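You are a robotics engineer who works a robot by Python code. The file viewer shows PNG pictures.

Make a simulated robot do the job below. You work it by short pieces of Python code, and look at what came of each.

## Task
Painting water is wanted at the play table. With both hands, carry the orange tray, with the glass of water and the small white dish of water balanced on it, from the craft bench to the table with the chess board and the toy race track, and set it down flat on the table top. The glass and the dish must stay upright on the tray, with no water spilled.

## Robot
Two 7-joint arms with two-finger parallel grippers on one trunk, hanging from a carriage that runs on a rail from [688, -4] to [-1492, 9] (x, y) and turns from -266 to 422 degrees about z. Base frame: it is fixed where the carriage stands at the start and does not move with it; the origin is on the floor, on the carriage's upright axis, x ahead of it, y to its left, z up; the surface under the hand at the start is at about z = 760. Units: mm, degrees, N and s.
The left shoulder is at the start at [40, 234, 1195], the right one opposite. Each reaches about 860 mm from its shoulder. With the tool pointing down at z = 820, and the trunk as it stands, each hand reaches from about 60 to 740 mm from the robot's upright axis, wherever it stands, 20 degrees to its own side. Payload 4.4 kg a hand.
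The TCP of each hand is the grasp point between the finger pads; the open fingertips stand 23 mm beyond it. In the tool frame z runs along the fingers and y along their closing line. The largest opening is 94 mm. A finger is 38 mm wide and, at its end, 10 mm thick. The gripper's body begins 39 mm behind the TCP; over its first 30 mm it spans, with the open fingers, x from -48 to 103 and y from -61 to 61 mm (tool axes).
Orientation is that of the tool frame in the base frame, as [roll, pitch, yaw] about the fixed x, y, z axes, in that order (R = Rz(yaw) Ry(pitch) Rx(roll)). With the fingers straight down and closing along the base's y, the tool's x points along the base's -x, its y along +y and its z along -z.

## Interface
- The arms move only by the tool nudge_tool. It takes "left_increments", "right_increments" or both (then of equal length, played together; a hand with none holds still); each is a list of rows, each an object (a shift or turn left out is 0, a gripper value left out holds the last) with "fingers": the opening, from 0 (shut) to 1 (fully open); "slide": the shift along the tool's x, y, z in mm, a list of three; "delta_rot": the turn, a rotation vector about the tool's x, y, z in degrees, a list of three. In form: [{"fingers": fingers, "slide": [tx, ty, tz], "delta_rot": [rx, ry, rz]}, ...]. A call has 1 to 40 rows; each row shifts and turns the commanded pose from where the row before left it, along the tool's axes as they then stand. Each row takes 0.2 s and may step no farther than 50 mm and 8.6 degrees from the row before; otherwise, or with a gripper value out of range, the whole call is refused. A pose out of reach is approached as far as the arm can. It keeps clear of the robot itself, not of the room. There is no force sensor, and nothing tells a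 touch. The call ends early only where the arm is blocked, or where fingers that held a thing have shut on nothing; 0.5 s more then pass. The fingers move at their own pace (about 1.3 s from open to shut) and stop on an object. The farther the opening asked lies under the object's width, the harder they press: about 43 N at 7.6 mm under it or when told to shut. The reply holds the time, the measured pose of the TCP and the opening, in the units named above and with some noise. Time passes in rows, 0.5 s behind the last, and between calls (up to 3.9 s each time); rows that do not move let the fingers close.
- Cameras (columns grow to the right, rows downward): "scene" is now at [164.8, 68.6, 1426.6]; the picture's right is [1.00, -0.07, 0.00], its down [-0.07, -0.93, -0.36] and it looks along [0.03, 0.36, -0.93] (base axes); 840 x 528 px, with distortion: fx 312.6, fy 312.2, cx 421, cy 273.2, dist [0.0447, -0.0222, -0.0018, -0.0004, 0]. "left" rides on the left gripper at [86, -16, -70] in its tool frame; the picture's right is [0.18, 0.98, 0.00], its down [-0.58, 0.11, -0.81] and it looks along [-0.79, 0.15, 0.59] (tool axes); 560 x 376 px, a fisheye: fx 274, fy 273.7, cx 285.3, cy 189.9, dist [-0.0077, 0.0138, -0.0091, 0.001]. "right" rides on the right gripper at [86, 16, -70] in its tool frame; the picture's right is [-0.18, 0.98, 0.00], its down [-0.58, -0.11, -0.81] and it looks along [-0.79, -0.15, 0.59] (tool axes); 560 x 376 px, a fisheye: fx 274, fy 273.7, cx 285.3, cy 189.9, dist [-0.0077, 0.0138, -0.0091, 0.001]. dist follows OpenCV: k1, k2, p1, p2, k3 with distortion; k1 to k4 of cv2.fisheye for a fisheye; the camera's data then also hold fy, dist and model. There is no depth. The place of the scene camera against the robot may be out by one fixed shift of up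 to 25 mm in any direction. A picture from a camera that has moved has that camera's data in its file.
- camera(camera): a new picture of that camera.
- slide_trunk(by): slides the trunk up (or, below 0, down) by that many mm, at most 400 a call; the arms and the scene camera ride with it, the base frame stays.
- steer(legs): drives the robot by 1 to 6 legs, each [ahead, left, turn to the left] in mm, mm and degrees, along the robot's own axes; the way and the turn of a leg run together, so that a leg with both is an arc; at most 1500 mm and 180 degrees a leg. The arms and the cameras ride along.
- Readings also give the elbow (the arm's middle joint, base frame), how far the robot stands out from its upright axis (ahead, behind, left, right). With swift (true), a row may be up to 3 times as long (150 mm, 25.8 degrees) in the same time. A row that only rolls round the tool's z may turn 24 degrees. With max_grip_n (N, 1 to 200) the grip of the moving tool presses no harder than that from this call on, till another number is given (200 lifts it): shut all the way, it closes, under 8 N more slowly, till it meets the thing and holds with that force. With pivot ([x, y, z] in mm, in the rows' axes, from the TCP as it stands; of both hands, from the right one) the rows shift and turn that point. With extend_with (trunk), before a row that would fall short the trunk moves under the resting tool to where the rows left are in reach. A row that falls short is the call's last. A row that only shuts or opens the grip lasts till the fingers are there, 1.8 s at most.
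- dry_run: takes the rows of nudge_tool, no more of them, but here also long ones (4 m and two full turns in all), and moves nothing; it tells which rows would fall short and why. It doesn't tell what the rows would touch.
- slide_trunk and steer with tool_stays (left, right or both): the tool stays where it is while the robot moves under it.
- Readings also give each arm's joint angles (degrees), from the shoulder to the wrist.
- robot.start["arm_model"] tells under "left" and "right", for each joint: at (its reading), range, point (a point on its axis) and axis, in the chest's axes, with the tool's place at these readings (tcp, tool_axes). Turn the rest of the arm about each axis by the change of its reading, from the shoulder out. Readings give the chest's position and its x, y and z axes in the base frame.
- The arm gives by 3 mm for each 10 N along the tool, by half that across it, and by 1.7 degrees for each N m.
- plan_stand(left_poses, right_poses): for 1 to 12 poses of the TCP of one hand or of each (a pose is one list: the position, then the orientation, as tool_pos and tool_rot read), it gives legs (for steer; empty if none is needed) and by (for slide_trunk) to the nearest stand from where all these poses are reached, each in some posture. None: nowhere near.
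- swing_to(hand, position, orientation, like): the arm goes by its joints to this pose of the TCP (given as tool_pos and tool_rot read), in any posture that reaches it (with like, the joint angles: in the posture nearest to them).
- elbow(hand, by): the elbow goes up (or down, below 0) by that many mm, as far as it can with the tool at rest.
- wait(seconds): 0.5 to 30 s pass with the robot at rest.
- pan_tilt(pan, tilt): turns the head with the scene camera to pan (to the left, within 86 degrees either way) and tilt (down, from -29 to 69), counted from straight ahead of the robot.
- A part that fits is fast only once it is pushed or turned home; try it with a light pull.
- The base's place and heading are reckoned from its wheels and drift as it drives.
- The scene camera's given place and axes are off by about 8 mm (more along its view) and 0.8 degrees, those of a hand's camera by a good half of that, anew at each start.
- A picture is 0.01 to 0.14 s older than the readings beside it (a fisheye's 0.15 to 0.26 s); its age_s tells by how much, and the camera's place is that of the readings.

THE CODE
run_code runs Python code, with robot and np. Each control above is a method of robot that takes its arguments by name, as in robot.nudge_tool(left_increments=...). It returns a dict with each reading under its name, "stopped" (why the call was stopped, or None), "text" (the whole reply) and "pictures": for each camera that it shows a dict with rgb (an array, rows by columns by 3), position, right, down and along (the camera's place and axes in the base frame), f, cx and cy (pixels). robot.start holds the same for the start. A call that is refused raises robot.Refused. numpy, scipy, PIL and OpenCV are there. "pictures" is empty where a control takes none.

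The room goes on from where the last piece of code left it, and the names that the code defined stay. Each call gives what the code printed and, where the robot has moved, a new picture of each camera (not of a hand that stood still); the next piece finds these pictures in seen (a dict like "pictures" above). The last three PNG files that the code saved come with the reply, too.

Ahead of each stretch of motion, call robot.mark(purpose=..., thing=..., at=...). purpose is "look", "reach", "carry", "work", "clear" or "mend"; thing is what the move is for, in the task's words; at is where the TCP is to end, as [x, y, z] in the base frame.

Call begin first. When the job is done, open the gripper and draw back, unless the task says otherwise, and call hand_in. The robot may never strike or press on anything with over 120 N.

Request:
begin()

```text
The code runs in /workdir/runs/start0.
time: 0.0
left_tool_pos: [483.2, 251.8, 1026.8]
left_tool_rot: [180.0, 0.0, 180.0]
left_width: 94.1
left_joint angles: [56.8, 44.5, -46.4, 112.3, 74.1, -115.2, 55.3]
left_elbow: [287.7, 482.4, 1056.5]
right_tool_pos: [598.3, -160.4, 1017.8]
right_tool_rot: [-180.0, 0.0, 180.0]
right_width: 94.0
right_joint angles: [63.9, 22.4, -48.3, 83.8, 59.8, -115.2, 45.4]
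right_elbow: [365.1, -355.6, 1057.7]
trunk travel left (down, up): [-332.0, 438.0]
robot x, y, heading: [-1.3, 1.1, 0.2]
stands out: [654.0, 94.0, 564.0, 439.0]
chest position: [-0.5, -0.0, 1194.2]
chest axes: [[1.0, 0.0, 0.0], [0.0, 1.0, 0.0], [0.0, 0.0, 1.0]]
head pan, tilt: [85.9, 68.8]
at 0 s; pictures: scene, right, left
```

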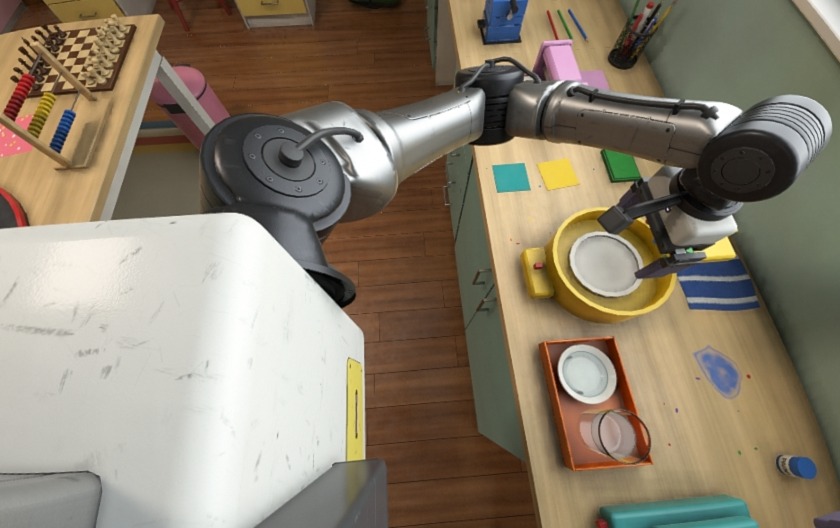

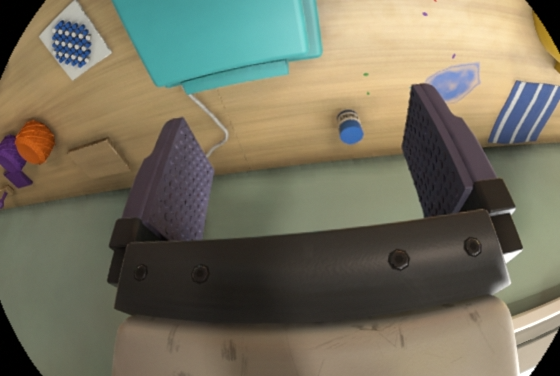

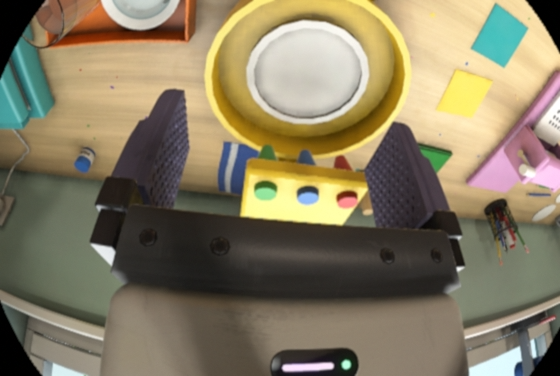

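```python
import json
s=robot.start
for k,v in s.items():
    if k not in('pictures','text'): print(k, v)
for c,p in s['pictures'].items():
    print(c,{k:(v if k!='rgb' else v.shape) for k,v in p.items()})
print([m for m in dir(robot) if not m.startswith('_')])
```

```text
stopped None
time 0.0
left_tool_pos [483.2, 251.8, 1026.8]
left_tool_rot [180.0, 0.0, 180.0]
left_width 94.1
left_joint angles [56.8, 44.5, -46.4, 112.3, 74.1, -115.2, 55.3]
left_elbow [287.7, 482.4, 1056.5]
right_tool_pos [598.3, -160.4, 1017.8]
right_tool_rot [-180.0, 0.0, 180.0]
right_width 94.0
right_joint angles [63.9, 22.4, -48.3, 83.8, 59.8, -115.2, 45.4]
right_elbow [365.1, -355.6, 1057.7]
trunk travel left (down, up) [-332.0, 438.0]
robot x, y, heading [-1.3, 1.1, 0.2]
stands out [654.0, 94.0, 564.0, 439.0]
chest position [-0.5, -0.0, 1194.2]
chest axes [[1.0, 0.0, 0.0], [0.0, 1.0, 0.0], [0.0, 0.0, 1.0]]
head pan, tilt [85.9, 68.8]
arm_model {'left': {'at': [56.8, 44.53, -46.38, 112.32, 74.14, -115.17, 55.26], 'range': [[-66.0, 170.0], [-23.0, 147.0], [-147.0, 147.0], [2.0, 144.0], [-164.0, 164.0], [-115.0, 115.0], [-172.0, 172.0]], 'point': [[40.0, 161.4, 0.0], [40.0, 234.3, 0.0], [107.0, 313.1, -43.8], [288.5, 480.9, -136.8], [369.0, 417.6, -100.2], [483.2, 253.0, -6.1], [483.2, 253.0, -61.1]], 'axis': [[0.0, -1.0, 0.0], [0.5475, 0.0, 0.8368], [-0.5965, -0.7013, 0.3903], [0.0085, -0.4918, -0.8707], [-0.516, 0.7437, -0.4251], [-0.8216, -0.57, -0.0001], [0.0, -0.0002, 1.0]], 'slides': [False, False, False, False, False, False, False], 'tcp': [483.2, 253.0, -168.1], 'tool_axes': [[-1.0, -0.0002, 0.0], [-0.0002, 1.0, 0.0002], [0.0, 0.0002, -1.0]]}, 'right': {'at': [63.9, 22.4, -48.31, 83.78, 59.75, -115.16, 45.44], 'range': [[-66.0, 170.0], [-23.0, 147.0], [-147.0, 147.0], [2.0, 144.0], [-164.0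, 164.0], [-115.0, 115.0], [-172.0, 172.0]], 'point': [[40.0, -161.4, 0.0], [40.0, -234.4, 0.0], [133.3, -277.2, -45.7], [368.1, -355.5, -137.5], [458.2, -302.5, -107.5], [598.7, -159.7, -13.4], [598.7, -159.7, -68.4]], 'axis': [[0.0, -1.0, 0.0], [-0.4399, 0.0, -0.898], [0.8303, -0.3811, -0.4067], [0.1009, -0.6149, 0.7822], [0.6349, 0.6451, 0.4252], [0.7125, -0.7017, 0.0005], [0.0003, -0.0004, -1.0]], 'slides': [False, False, False, False, False, False, False], 'tcp': [598.7, -159.8, -175.4], 'tool_axes': [[-1.0, 0.0001, -0.0003], [0.0001, 1.0, -0.0004], [0.0003, -0.0004, -1.0]]}}
scene {'position': array([ 164.8,   68.6, 1426.6]), 'right': array([ 0.9975, -0.0707,  0.    ]), 'down': array([-0.0659, -0.9297, -0.3624]), 'along': array([ 0.0256,  0.3615, -0.932 ]), 'f': 312.6, 'cx': 421.0, 'cy': 273.2, 'fy': 312.2, 'dist': array([ 0.0447, -0.0222, -0.0018, -0.0004,  0.    ]), 'model': 'radial', 'age_s': 0.026, 'rgb': (528, 840, 3)}
right {'position': array([ 513. , -143.5, 1087.6]), 'right': array([ 1.830e-01,  9.831e-01, -2.000e-04]), 'down': array([ 0.5801, -0.1078,  0.8073]), 'along': array([ 0.7937, -0.1478, -0.59  ]), 'f': 274.0, 'cx': 285.3, 'cy': 189.9, 'fy': 273.7, 'dist': array([-0.0077,  0.0138, -0.0091,  0.001 ]), 'model': 'fisheye', 'age_s': 0.202, 'rgb': (376, 560, 3)}
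left {'position': array([ 396.9,  236.2, 1095.6]), 'right': array([-1.848e-01,  9.828e-01, -1.000e-04]), 'down': array([0.5818, 0.1096, 0.806 ]), 'along': array([ 0.7921,  0.1489, -0.592 ]), 'f': 274.0, 'cx': 285.3, 'cy': 189.9, 'fy': 273.7, 'dist': array([-0.0077,  0.0138, -0.0091,  0.001 ]), 'model': 'fisheye', 'age_s': 0.17, 'rgb': (376, 560, 3)}
['Refused', 'start']
at 0 s; pictures: none, as the robot has not moved
```

```python
import cv2
from PIL import Image, ImageDraw
from scipy.spatial.transform import Rotation as Ro
def KK(p): return np.array([[p['f'],0,p['cx']],[0,p['fy'],p['cy']],[0,0,1.]])
def RR(p): return np.stack([p['right'],p['down'],p['along']],1)
def ray(p,u,v):
    pt=np.array([[[u,v]]],float)
    if p['model']=='fisheye': n=cv2.fisheye.undistortPoints(pt,KK(p),np.array(p['dist'],float))[0,0]
    else: n=cv2.undistortPoints(pt,KK(p),np.array(p['dist'],float))[0,0]
    d=RR(p)@np.array([n[0],n[1],1.]); return np.array(p['position'],float),d/np.linalg.norm(d)
def onz(p,u,v,z):
    o,d=ray(p,u,v); return o+d*(z-o[2])/d[2]
def proj(p,P):
    P=np.atleast_2d(np.array(P,float)); c=(P-p['position'])@RR(p)
    if p['model']=='fisheye': uv,_=cv2.fisheye.projectPoints(c[None],np.zeros(3),np.zeros(3),KK(p),np.array(p['dist'],float))
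    else: uv,_=cv2.projectPoints(c,np.zeros(3),np.zeros(3),KK(p),np.array(p['dist'],float))
    return uv.reshape(-1,2)
def tri(*obs):
    A=np.zeros((3,3));b=np.zeros(3);rs=[]
    for p,u,v in obs:
        o,d=ray(p,u,v);M=np.eye(3)-np.outer(d,d);A+=M;b+=M@o;rs.append((o,M))
    X=np.linalg.solve(A,b);return X,[round(float(np.linalg.norm(M@(X-o))),1) for o,M in rs]
def crop(p,x0,y0,x1,y1,k,name,step=10,pts=None):
    im=Image.fromarray(p['rgb'][y0:y1,x0:x1]).resize(((x1-x0)*k,(y1-y0)*k),Image.BICUBIC)
    d=ImageDraw.Draw(im)
    for x in range((x0+step-1)//step*step,x1,step):
        X=(x-x0+.5)*k; d.line([X,0,X,6],fill='cyan'); 
        if x%(2*step)==0:d.text((X-8,8),str(x),fill='cyan')
    for y in range((y0+step-1)//step*step,y1,step):
        Y=(y-y0+.5)*k; d.line([0,Y,6,Y],fill='cyan'); 
        if y%(2*step)==0:d.text((8,Y-5),str(y),fill='cyan')
    if pts is not None:
        for u,v in pts:
            X=(u-x0+.5)*k;Y=(v-y0+.5)*k; d.ellipse([X-1.5,Y-1.5,X+1.5,Y+1.5],fill='lime')
    im.save(name)
np.set_printoptions(precision=1,suppress=True)
S0=robot.start['pictures']
crop(S0['scene'],510,310,690,500,5,'a.png')
crop(S0['left'],0,0,220,130,5,'b.png')
for uv in [(541,341),(614,337),(652,464),(570,470)]:
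    print(onz(S0['scene'],*uv,760),onz(S0['scene'],*uv,790))
```

```text
[423.3 156.8 760. ] [411.7 152.8 790. ]
[576. 155. 760.] [557.5 151.1 790. ]
[576.1 -75.5 760. ] [557.6 -69.  790. ]
[425.6 -75.  760. ] [413.9 -68.6 790. ]
at 0 s; pictures: a.png, b.png
```

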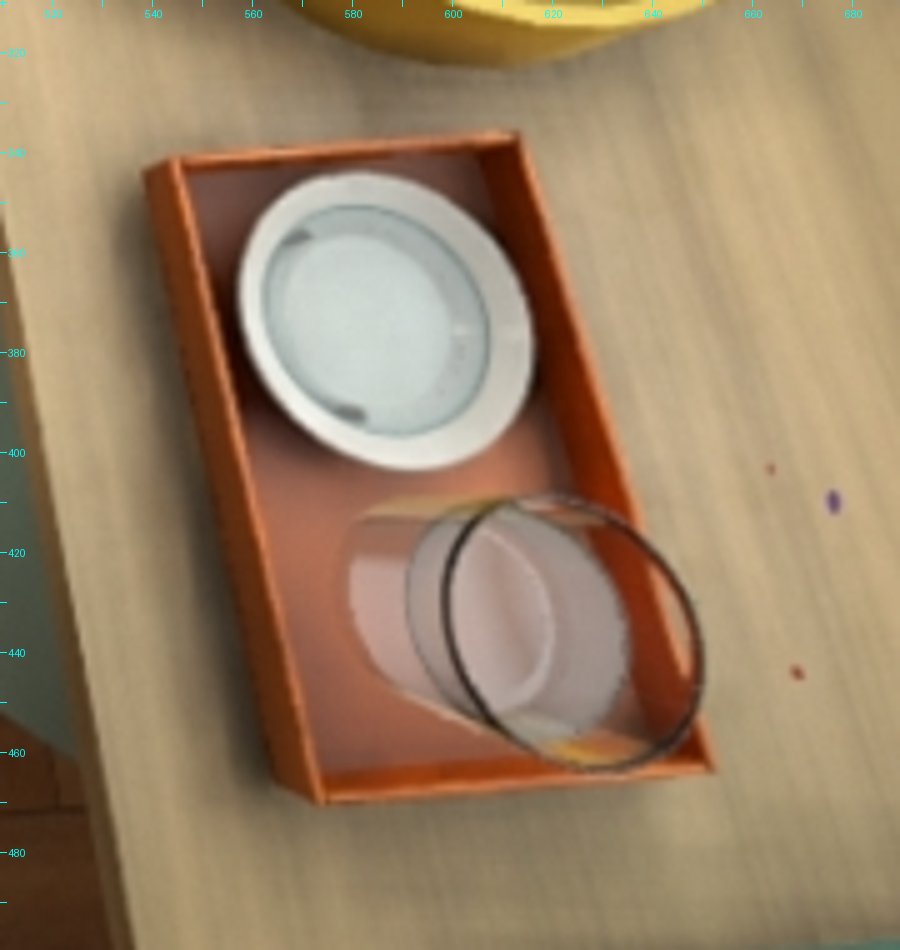

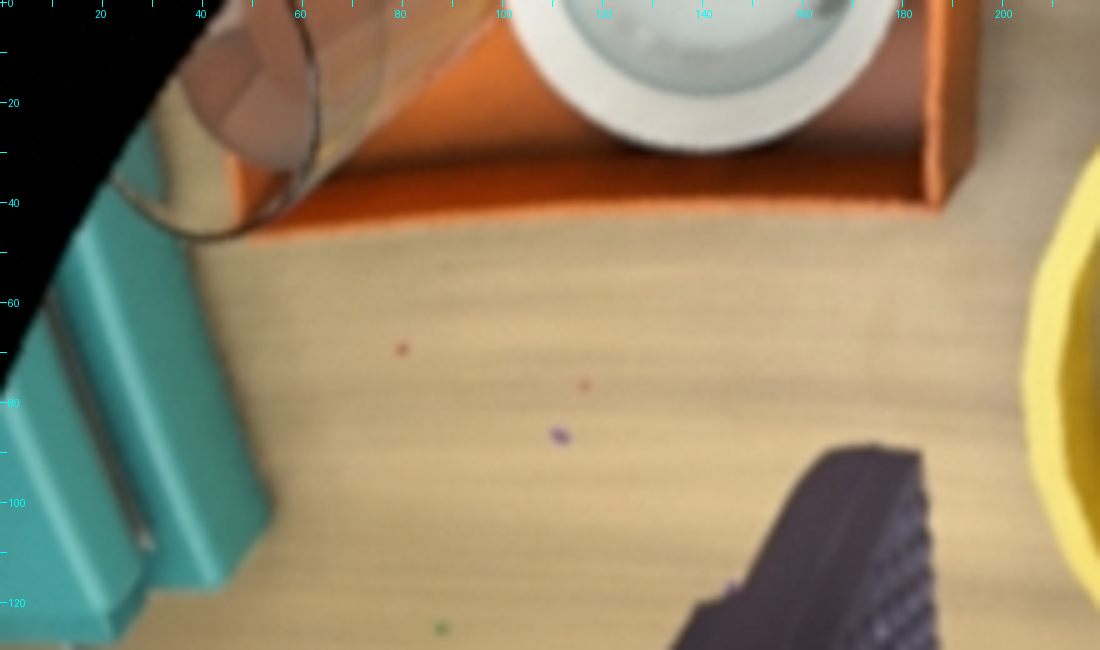

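```python
robot.mark(purpose="look",thing="table with the chess board and the toy race track",at=[483,252,1027])
r=robot.pan_tilt(pan=86,tilt=35)
S1=robot.camera(camera='scene')['pictures']['scene']
print(r['text']); print({k:v for k,v in S1.items() if k!='rgb'})
for uv in [(163,15),(101,220),(0,33)]:
    print([onz(S0['scene'],*uv,z) for z in (600,700,760)])
```

```text
time: 1.4
left_tool_pos: [483.2, 251.8, 1026.8]
left_tool_rot: [180.0, 0.0, 180.0]
left_width: 94.1
left_joint angles: [56.8, 44.5, -46.4, 112.3, 74.1, -115.2, 55.3]
left_elbow: [287.7, 482.4, 1056.5]
right_tool_pos: [598.3, -160.3, 1017.8]
right_tool_rot: [-180.0, 0.0, 180.0]
right_width: 94.0
right_joint angles: [63.9, 22.4, -48.3, 83.8, 59.8, -115.2, 45.4]
right_elbow: [365.1, -355.6, 1057.7]
trunk travel left (down, up): [-332.0, 438.0]
robot x, y, heading: [-1.3, 1.1, 0.2]
stands out: [654.0, 94.0, 564.0, 439.0]
chest position: [-0.5, -0.0, 1194.2]
chest axes: [[1.0, 0.0, 0.0], [0.0, 1.0, 0.0], [0.0, 0.0, 1.0]]
head pan, tilt: [85.9, 35.1]
{'position': array([ 168.2,  116.7, 1482.9]), 'right': array([ 1. , -0.1,  0. ]), 'down': array([-0. , -0.6, -0.8]), 'along': array([ 0.1,  0.8, -0.6]), 'f': 312.6, 'cx': 421.0, 'cy': 273.2, 'fy': 312.2, 'dist': array([ 0., -0., -0., -0.,  0.]), 'model': 'radial', 'age_s': 0.055}
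[array([-770.9, 1575.5,  600. ]), array([-657.7, 1393.2,  700. ]), array([-589.8, 1283.8,  760. ])]
[array([-745.3,  623.1,  600. ]), array([-635.2,  556. ,  700. ]), array([-569.1,  515.8,  760. ])]
[array([-1491.3,  1583.6,   600. ]), array([-1291. ,  1400.3,   700. ]), array([-1170.8,  1290.3,   760. ])]
at 1 s; pictures: scene
```

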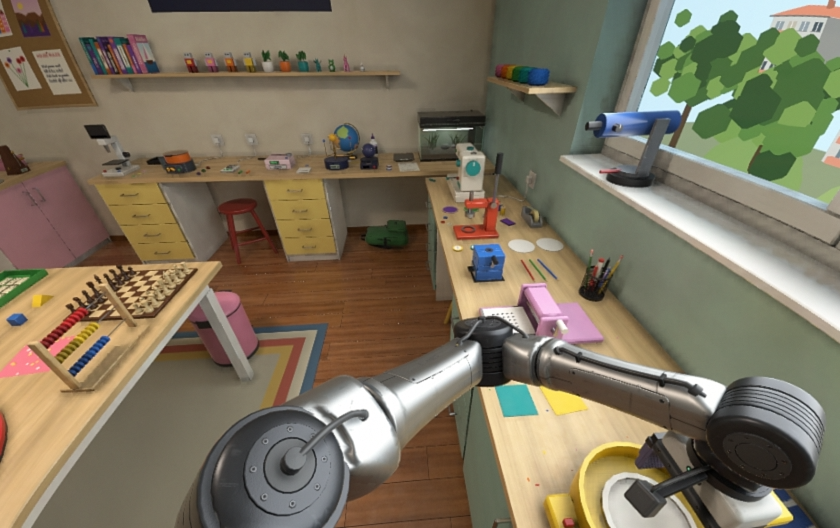

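```python
robot.mark(purpose="look",thing="orange tray",at=[483,252,1027])
r=robot.pan_tilt(pan=0,tilt=58)
S2=robot.camera(camera='scene')['pictures']['scene']
Image.fromarray(S2['rgb']).save('s2.png')
robot.mark(purpose="look",thing="table with the chess board and the toy race track",at=[483,252,1027])
r=robot.pan_tilt(pan=-86,tilt=50)
S3=robot.camera(camera='scene')['pictures']['scene']
print(S2['position'],S3['position'])
```

```text
[ 247.5    0.1 1441.2] [ 167.2  -99.5 1454.3]
at 5 s; pictures: scene, s2.png
```

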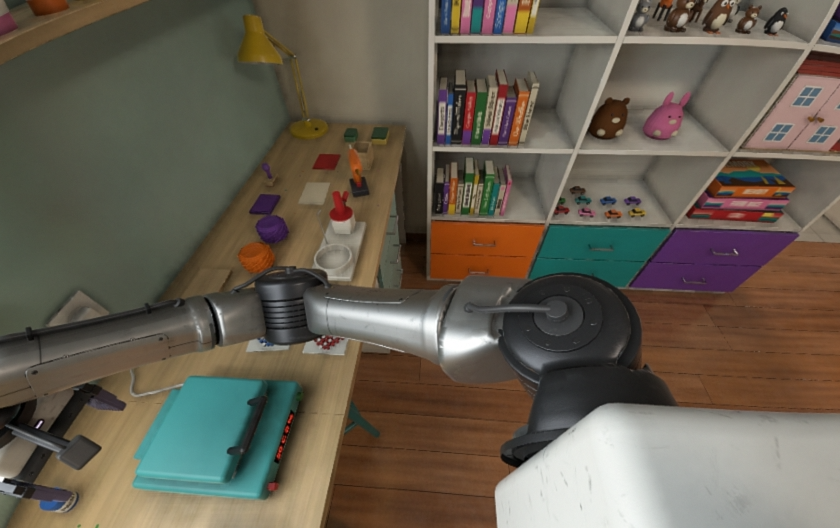

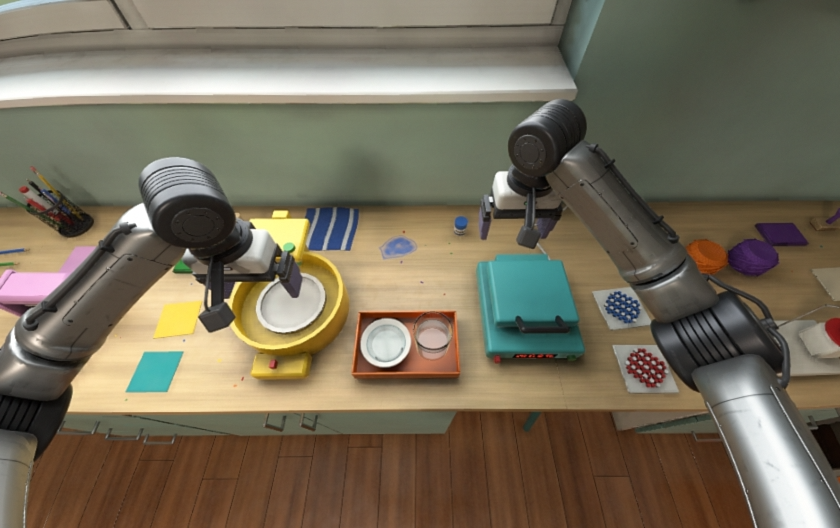

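```python
crop(S2,320,290,500,400,6,'a.png')
crop(S2,220,200,600,420,3,'b.png',step=20)
```

```text
at 5 s; pictures: a.png, b.png
```

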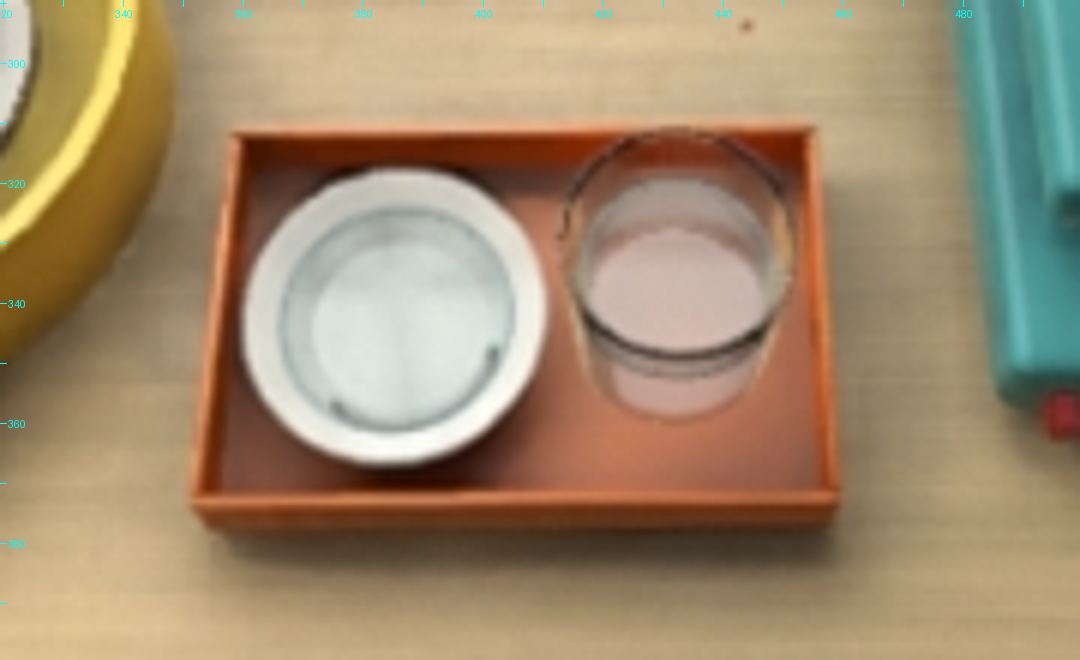

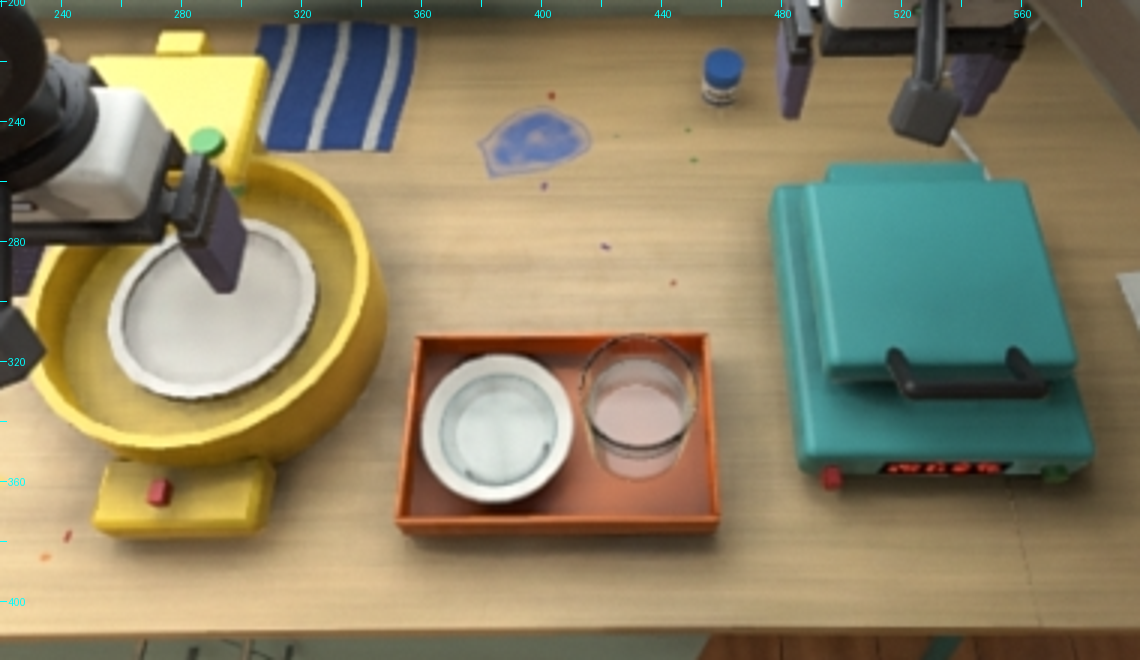

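```python
A=S0['scene'];L=S0['left'];Rr=S0['right']
print('purple',tri((A,676,409.6),(S2,421,281.3),(L,111.5,86.8),(Rr,425,14)), tri((L,111.5,86.8),(Rr,425,14)),tri((A,676,409.6),(S2,421,281.3)))
for p,uv in((A,(676,409.6)),(S2,(421,281.3)),(L,(111.5,86.8)),(Rr,(425,14))): print(onz(p,*uv,760))
print('red',tri((A,668.8,443.8),(S2,443.7,293.5),(L,80,69.3)))
print('FL',tri((A,613.3,335.8),(S2,358,311.2),(L,187.3,41.3)),tri((A,613.3,335.8),(S2,358,311.2)))
print('FR',tri((A,652.5,463.3),(S2,455,310.3),(L,47,47.5)),tri((A,652.5,463.3),(S2,455,310.3)))
print('NR',tri((A,573,469.7),(S2,459.3,372)))
print('NL',tri((A,543.5,340.5),(S2,351.7,372.5)))
for uv in [(358,311.2),(455,310.3),(459.3,372),(351.7,372.5)]: print(onz(S2,*uv,790))
print('bottom',onz(S2,354.5,377.3,760),onz(S2,458.5,376.7,760),onz(A,538,344.5,760),onz(A,565,465.5,760),onz(L,194,32,760))
crop(Rr,280,0,560,160,4,'a.png')
```

```text
purple (array([628.5,   7. , 775.7]), [11.4, 10.9, 9.6, 10.1]) (array([621.8,   8.2, 767.5]), [1.1, 1.1]) (array([662.1,   4.8, 741.7]), [5.1, 5.1])
[652.4  10.5 760. ]
[647.9   0.6 760. ]
[628.2   3.  760. ]
[623.2  11.2 760. ]
red (array([602.9, -49.1, 768.7]), [9.4, 7.2, 12.4])
FL (array([539.8, 146.3, 804.9]), [8.2, 7.0, 10.5]) (array([557.9, 150.2, 782.3]), [5.2, 5.2])
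FR (array([540.1, -69. , 806.8]), [8.8, 7.7, 12.1]) (array([560. , -73.8, 782.6]), [5.2, 5.2])
NR (array([421.1, -75.3, 777.8]), [5.1, 5.1])
NL (array([423.9, 152.2, 763.7]), [5.6, 5.6])
[551.  143.9 790. ]
[553.4 -77.2 790. ]
[415. -78. 790.]
[414.  141.6 790. ]
bottom [411.7 141.  760. ] [413.  -79.3 760. ] [415.6 150.1 760. ] [418.3 -67.5 760. ] [534.5 144.2 760. ]
at 5 s; pictures: a.png
```

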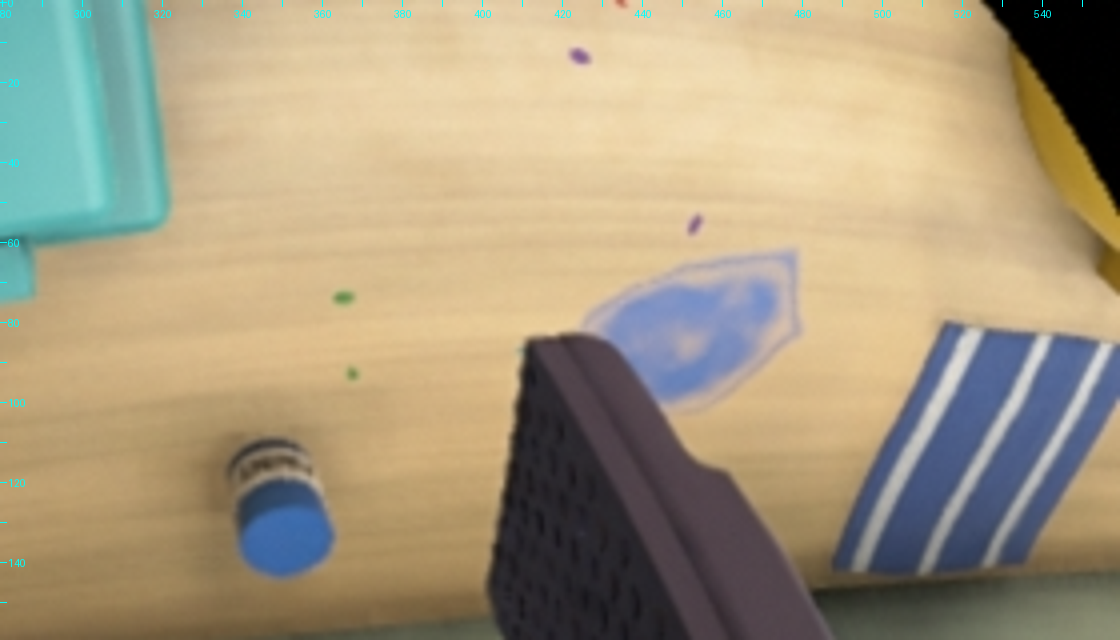

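```python
def multi(items,name):
    ims=[]
    for it in items:
        crop(*it[:6],'_t.tmp.png',**(it[6] if len(it)>6 else {})); ims.append(Image.open('_t.tmp.png').copy())
    import os; os.remove('_t.tmp.png')
    W=sum(i.width for i in ims);H=max(i.height for i in ims)
    o=Image.new('RGB',(W,H));x=0
    for i in ims:o.paste(i,(x,0));x+=i.width
    o.save(name)
multi([(A,485,140,595,210,6),(S2,115,295,215,400,6)],'a.png')
multi([(L,425,0,535,130,6),(S1,485,375,600,425,6)],'b.png')
multi([(A,660,295,780,470,5),(S2,335,220,470,305,5)],'c.png')
```

```text
at 5 s; pictures: a.png, b.png, c.png
```

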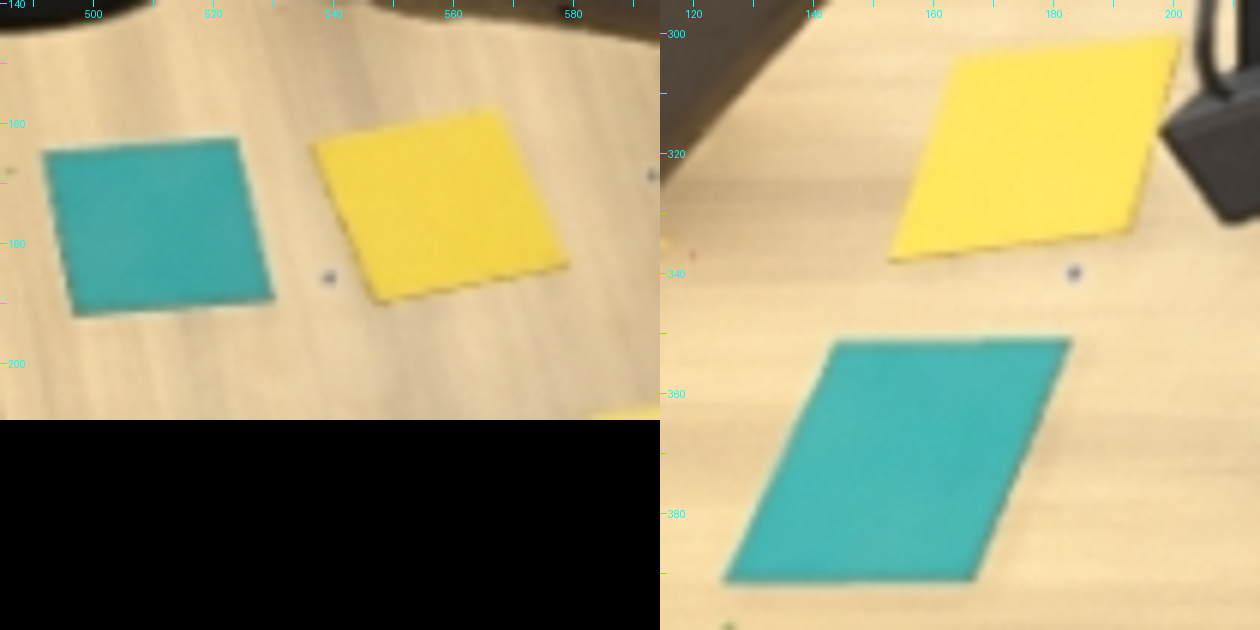

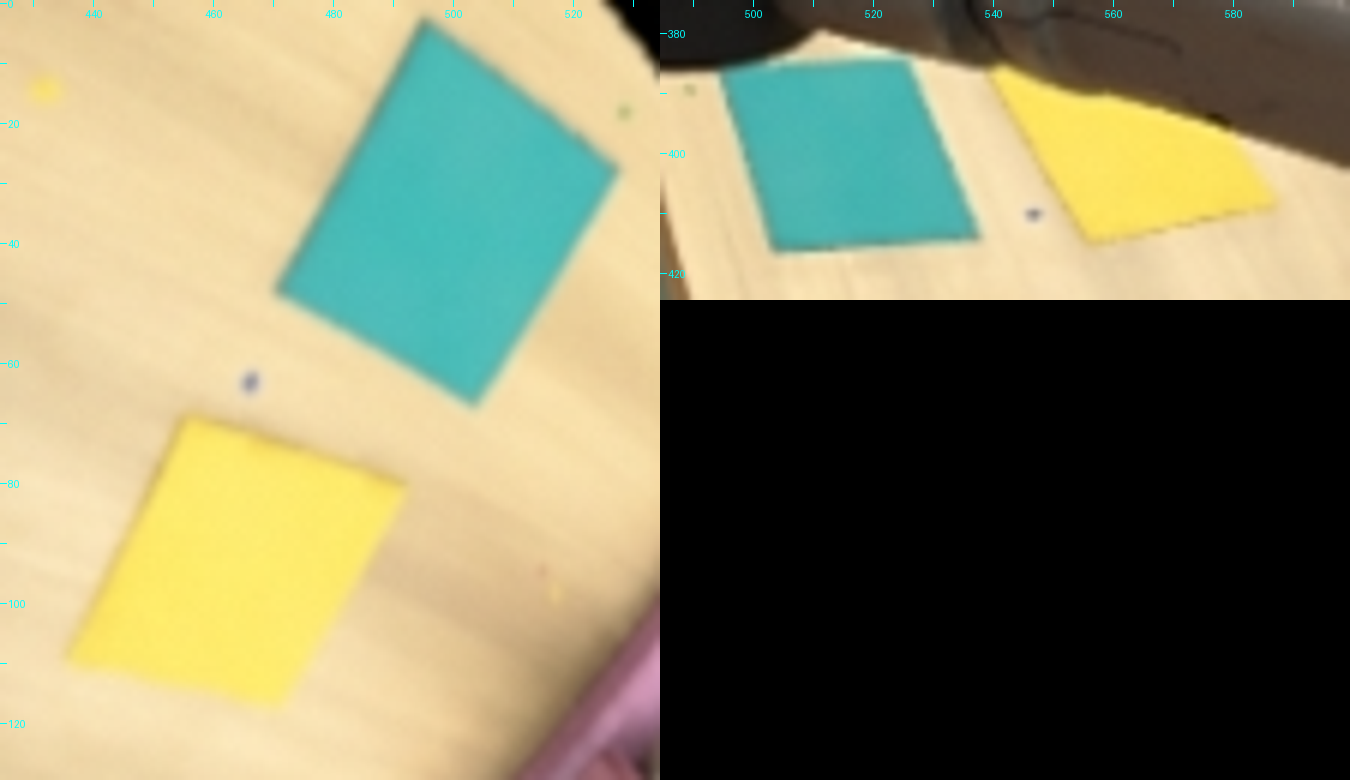

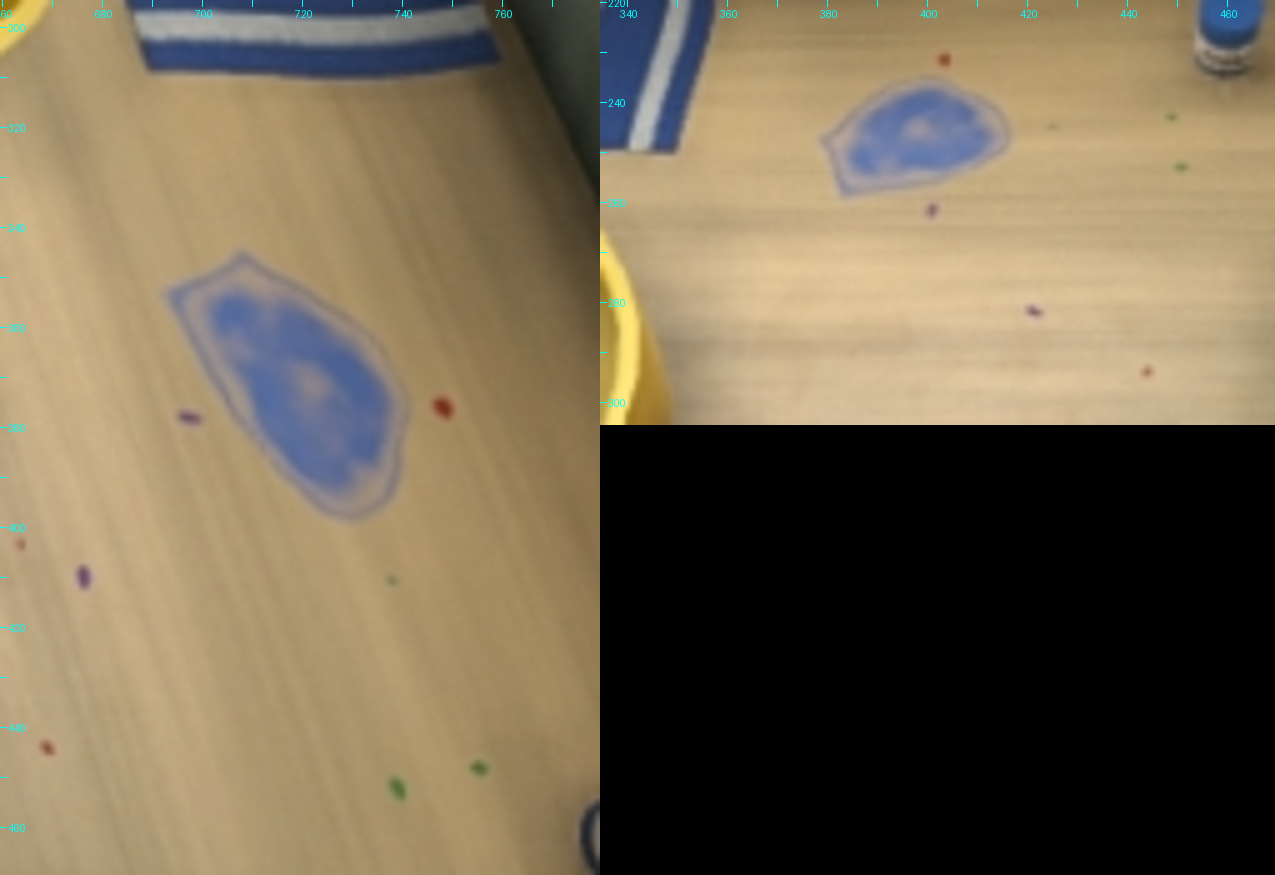

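```python
from scipy.optimize import least_squares
V={'A':(A,'scene',0.2),'S1':(S1,'scene',0.2),'S2':(S2,'scene',0.2),'S3':(S3,'scene',0.2),'L':(L,'left',0),'R':(Rr,'right',0)}
def corr(p,cam,head,c):
    q=dict(p);R=RR(p);i={'scene':0,'left':6,'right':12}[cam]
    pos=np.array(p['position'],float)+R@c[i:i+3]
    if cam=='scene': pos=pos+Ro.from_euler('z',head,degrees=True).apply(c[18:21])
    R=R@Ro.from_rotvec(np.radians(c[i+3:i+6])).as_matrix()
    q.update(position=pos,right=R[:,0],down=R[:,1],along=R[:,2]);return q
PL={ # on the bench plane
'purple':dict(A=(676.2,409.8),S2=(421.3,281.7),L=(111.5,86.8),R=(424.5,13.5)),
'red':dict(A=(668.9,444),S2=(443.9,293.8),L=(80,69.3)),
'purple2':dict(A=(697.3,377.9),S2=(400.9,261.5),R=(453.3,55.5)),
'green1':dict(A=(739.1,452.1),S2=(450.7,252.9),R=(365.5,73.8),L=(88,125.2)),
'green2':dict(A=(755.3,448.1),S2=(448.7,243.1),R=(367.5,92.8)),
'red2':dict(A=(748.1,375.9),S2=(403.3,231.5)),
'red3':dict(A=(663.7,403.3),L=(116.5,76.6)),
't1':dict(A=(491.7,164.8),S2=(124.8,391.7),L=(528,27.5)),
't2':dict(A=(524,162.5),S2=(143.7,351.3),L=(503.7,67.5)),
't3':dict(A=(530.2,189.3),S2=(183.3,350.8),L=(470,48),S1=(538,414.2)),
't4':dict(A=(497,192.3),S2=(166.8,391.7),L=(495.3,2.3),S1=(503.3,416.7)),
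'dot':dict(A=(539.3,185.8),S2=(183.5,340),L=(466.3,63.2),S1=(546.7,410.2)),
'y1':dict(A=(536.5,163.7),S2=(152.5,338.3),L=(492.5,80.2)),
'y3':dict(A=(579.5,183.7),S2=(201.3,300.3),L=(435.3,109.7),S1=(587.7,408.7)),
'y4':dict(A=(547.3,190.2),S2=(193.2,333.2),L=(455.2,68.3),S1=(556.2,415.2)),
}
# tray corners: (sx,sy,top)
TR={(1,1,1):dict(A=(613.5,335.6),S2=(358,310.8),L=(187.8,41.8)),
(1,-1,1):dict(A=(652.8,463.8),S2=(455.5,310.3),L=(46.5,47.8)),
(-1,-1,1):dict(A=(572.7,470.2),S2=(459.6,373)),
(-1,1,1):dict(A=(543,340.5),S2=(351.4,373.3)),
(-1,1,0):dict(A=(538,344.3),S2=(354.5,377.5)),
(-1,-1,0):dict(A=(565,466),S2=(458.3,377)),
(1,1,0):dict(L=(194.3,31.5))}
def trayP(t,zt,k):
    a=np.radians(t[2]);x=k[0]*t[3]/2;y=k[1]*t[4]/2
    return np.array([t[0]+x*np.cos(a)-y*np.sin(a),t[1]+x*np.sin(a)+y*np.cos(a),zt+k[2]*t[5]])
FIX=[]
def BA():
    names=list(PL)
    x0=np.r_[np.zeros(21),760,470,35,0,138,220,30,np.concatenate([onz(V[list(PL[n])[0]][0],*list(PL[n].values())[0],760)[:2] for n in names])]
    def f(x):
        c=x[:21];zt=x[21];t=x[22:28];C={k:corr(*v,c) for k,v in V.items()};r=[]
        for i,n in enumerate(names):
            P=np.r_[x[28+2*i:30+2*i],zt]
            for k,uv in PL[n].items(): r+=list((proj(C[k],P)[0]-uv)/0.4)
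        for kk,o in TR.items():
            for k,uv in o.items(): r+=list((proj(C[k],trayP(t,zt,kk))[0]-uv)/0.7)
        for k,P,uv,sg in FIX: r+=list((proj(C[k],P)[0]-uv)/sg)
        r+=list(c/np.array([5,5,8,.5,.5,.5]+[3,3,4,.3,.3,.3]*2+[12]*3))+[(zt-760)/3]
        return np.array(r)
    s=least_squares(f,x0,loss='soft_l1');x=s.x
    sd=np.sqrt(np.diag(np.linalg.inv(s.jac.T@s.jac)))
    print('rms',np.sqrt(np.mean(s.fun**2)),'\ncam',np.round(x[:21],2).tolist(),'\nzt',x[21],sd[21],'\ntray',x[22:28],sd[22:28])
    return x,s
x,sol=BA();cal=x[:21];ZT=x[21];TRAY=x[22:28];C={k:corr(*v,cal) for k,v in V.items()}
print(np.round(sol.fun,1))
```

```text
rms 0.5042683977282598 
cam [-0.88, 7.01, 5.24, 0.02, -0.04, 0.76, 0.44, -0.6, -1.84, -0.26, 0.23, 0.26, -0.22, 0.32, 5.64, -0.13, 0.03, -0.05, -8.53, 5.12, -5.73] 
zt 761.1416906625257 2.8715198752288567 
tray [464.6  40.   -0.3 135.4 215.5  33.9] [3.5 2.5 0.2 1.5 2.  1.6]
[ 0.2 -0.1 -0.2  0.1  0.6 -0.3 -0.6 -0.   0.  -0.1 -0.1 -0.1 -0.2 -0.
 -0.1  0.3 -0.2  0.1  0.1  0.2 -0.1 -0.2  0.2 -0.2  0.1 -0.1 -0.4  0.3
 -0.2  0.1  0.5 -0.3  0.3  0.  -0.1 -0.1  0.2 -0.1  0.1 -0.3 -0.3 -0.
 -0.1  0.1  0.1  0.3 -0.1  0.4  0.  -0.3  0.2  0.2  0.   0.1  0.5  0.8
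 -0.4  0.6  0.3  0.2  0.2  0.2 -0.4 -0.3 -0.6 -0.3 -0.8 -0.3  0.3 -0.1
  0.8  0.3  0.2  0.2  0.6 -0.2  0.2 -0.3 -1.  -0.9  0.7 -0.7  0.1 -0.2
 -0.2  0.5  0.7 -0.3  0.5  0.2 -0.3 -0.2  0.   0.  -0.4 -0.3 -0.4  0.1
 -0.6  0.3  0.1  0.1  0.1  0.5 -1.1  0.   0.   0.1 -0.2  0.2  3.  -0.1
  0.5  0.5  0.2 -0.4  1.2  0.5 -0.7  0.3 -0.2 -1.1 -0.6  0.4 -0.6  0.4
 -0.2  0.   0.2  0.1 -0.2  1.4  0.7  0.  -0.1  1.5  0.1 -0.2 -0.5 -0.9
  0.8  0.9 -0.1  0.1  1.4 -0.4  0.1 -0.2 -0.7  0.4 -0.5  0.4]
at 5 s; pictures: none, as the robot has not moved
```

```python
def cp(pts,x0,y0,k,off=0): return [((X-off)/k+x0-.5,Y/k+y0-.5) for X,Y in pts]
def fitc(obs,g,z=None):
    def f(x):
        zz=x[2] if z is None else z
        return [np.linalg.norm(onz(C[k],u,v,zz)[:2]-x[:2])-x[3] for k,ps in obs.items() for u,v in ps]
    s=least_squares(f,g);return s.x,np.round(s.fun,1)
DISH=dict(S2=cp([(241,318),(548,310),(400,167),(392,466)],320,290,6),A=cp([(238,300),(536,335),(360,171),(415,471)],510,310,5),L=cp([(700,152),(515,10),(895,10)],0,0,5))
GL=dict(S2=cp([(680,127),(680,359),(561,235),(798,240)],320,290,6),A=cp([(443,605),(706,660),(545,492),(605,773)],510,310,5),L=cp([(321,110),(205,241),(110,182),(293,0)],0,0,5))
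print('dish',fitc(DISH,[470,80,800,50]));print('glass',fitc(GL,[470,-20,860,40]))
WH=dict(S2=cp([(370,275),(180,448),(28,330)],220,200,3),A=[(550,252),(625,315),(590,208.5),(675,280)],L=[(205,75),(411,70),(240,146)])
print('wheel',fitc(WH,[520,290,860,110]))
multi([(S2,465,245,595,375,5),(S3,125,365,315,510,4)],'a.png')
multi([(Rr,100,0,340,110,3),(A,585,485,765,528,4)],'b.png')
print('bench edge',onz(C['S2'],300,410.5,ZT),onz(C['S2'],560,409,ZT))
```

```text
dish (array([466.7,  84.5, 785.8,  54.1]), array([ 0.3,  0.1,  0.4,  1.1, -0.2,  1.1, -0.1, -0.1,  0.4, -1.5, -1.5]))
glass (array([464.6, -14. , 854.4,  39.3]), array([ 0. ,  0.7, -1.6, -0.5,  0.1,  0.4,  0.5, -0.6,  0.7, -0.2,  0.7,
       -0.2]))
wheel (array([553.2, 293.2, 837. , 117.8]), array([ 0.3,  0.1, -3.1,  4.5, -1.6, -1.3, -1.9, -4.1,  0.6,  6.4]))
bench edge [336.9 247.1 761.1] [ 334.3 -261.1  761.1]
at 5 s; pictures: a.png, b.png
```

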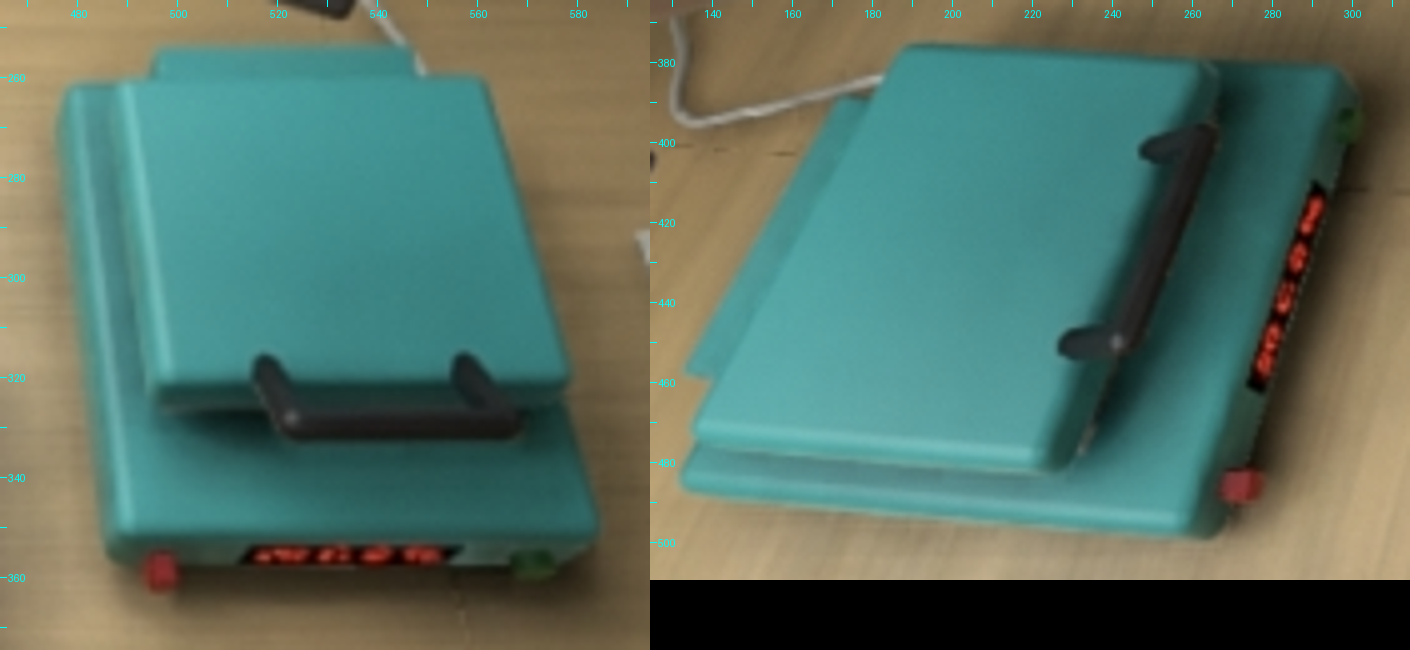

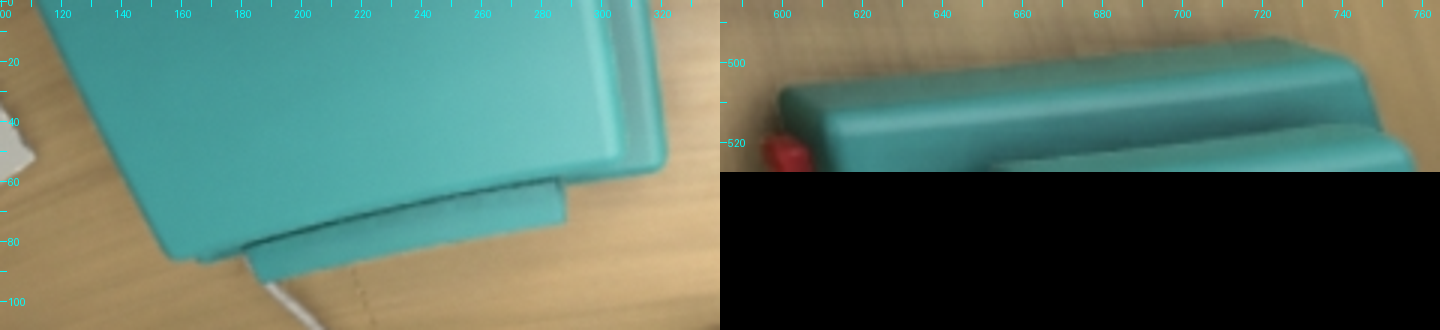

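```python
print('press base bottom near-left',onz(C['S2'],486,356,ZT),onz(C['A'],599.5,506.5,ZT),'far-left',onz(C['A'],724,494,ZT))
print('base top NL',tri((C['S2'],489,350),(C['A'],612,515),(C['S3'],259,495)))
print('lid top NL',tri((C['S2'],497,320),(C['S3'],222,479)))
print('red btn',tri((C['S2'],496.5,359),(C['A'],601,523),(C['S3'],272,486)))
print('handle',tri((C['S2'],522.5,328),(C['S3'],241.5,450)))
print('wheel base', onz(C['S2'],307,377,ZT),onz(C['S2'],304,372,ZT+40))
crop(L,80,70,480,310,3,'a.png')
multi([(S2,470,160,575,260,6),(S2,180,215,315,340,5)],'b.png')
multi([(A,590,160,750,290,4),(S3,0,370,140,520,5)],'c.png')
```

```text
press base bottom near-left [ 439.6 -130.3  761.1] [ 440.4 -130.1  761.1] far-left [ 659.7 -131.4  761.1]
base top NL (array([ 441. , -131.7,  794.9]), [1.0, 1.2, 1.7])
lid top NL (array([ 492. , -147.2,  831.3]), [0.2, 0.2])
red btn (array([ 427.2, -146.4,  781.9]), [0.6, 0.5, 0.3])
handle (array([ 460.4, -184.1,  865.8]), [0.2, 0.2])
wheel base [400.7 245.6 761.1] [400.5 238.9 801.1]
at 5 s; pictures: a.png, b.png, c.png
```

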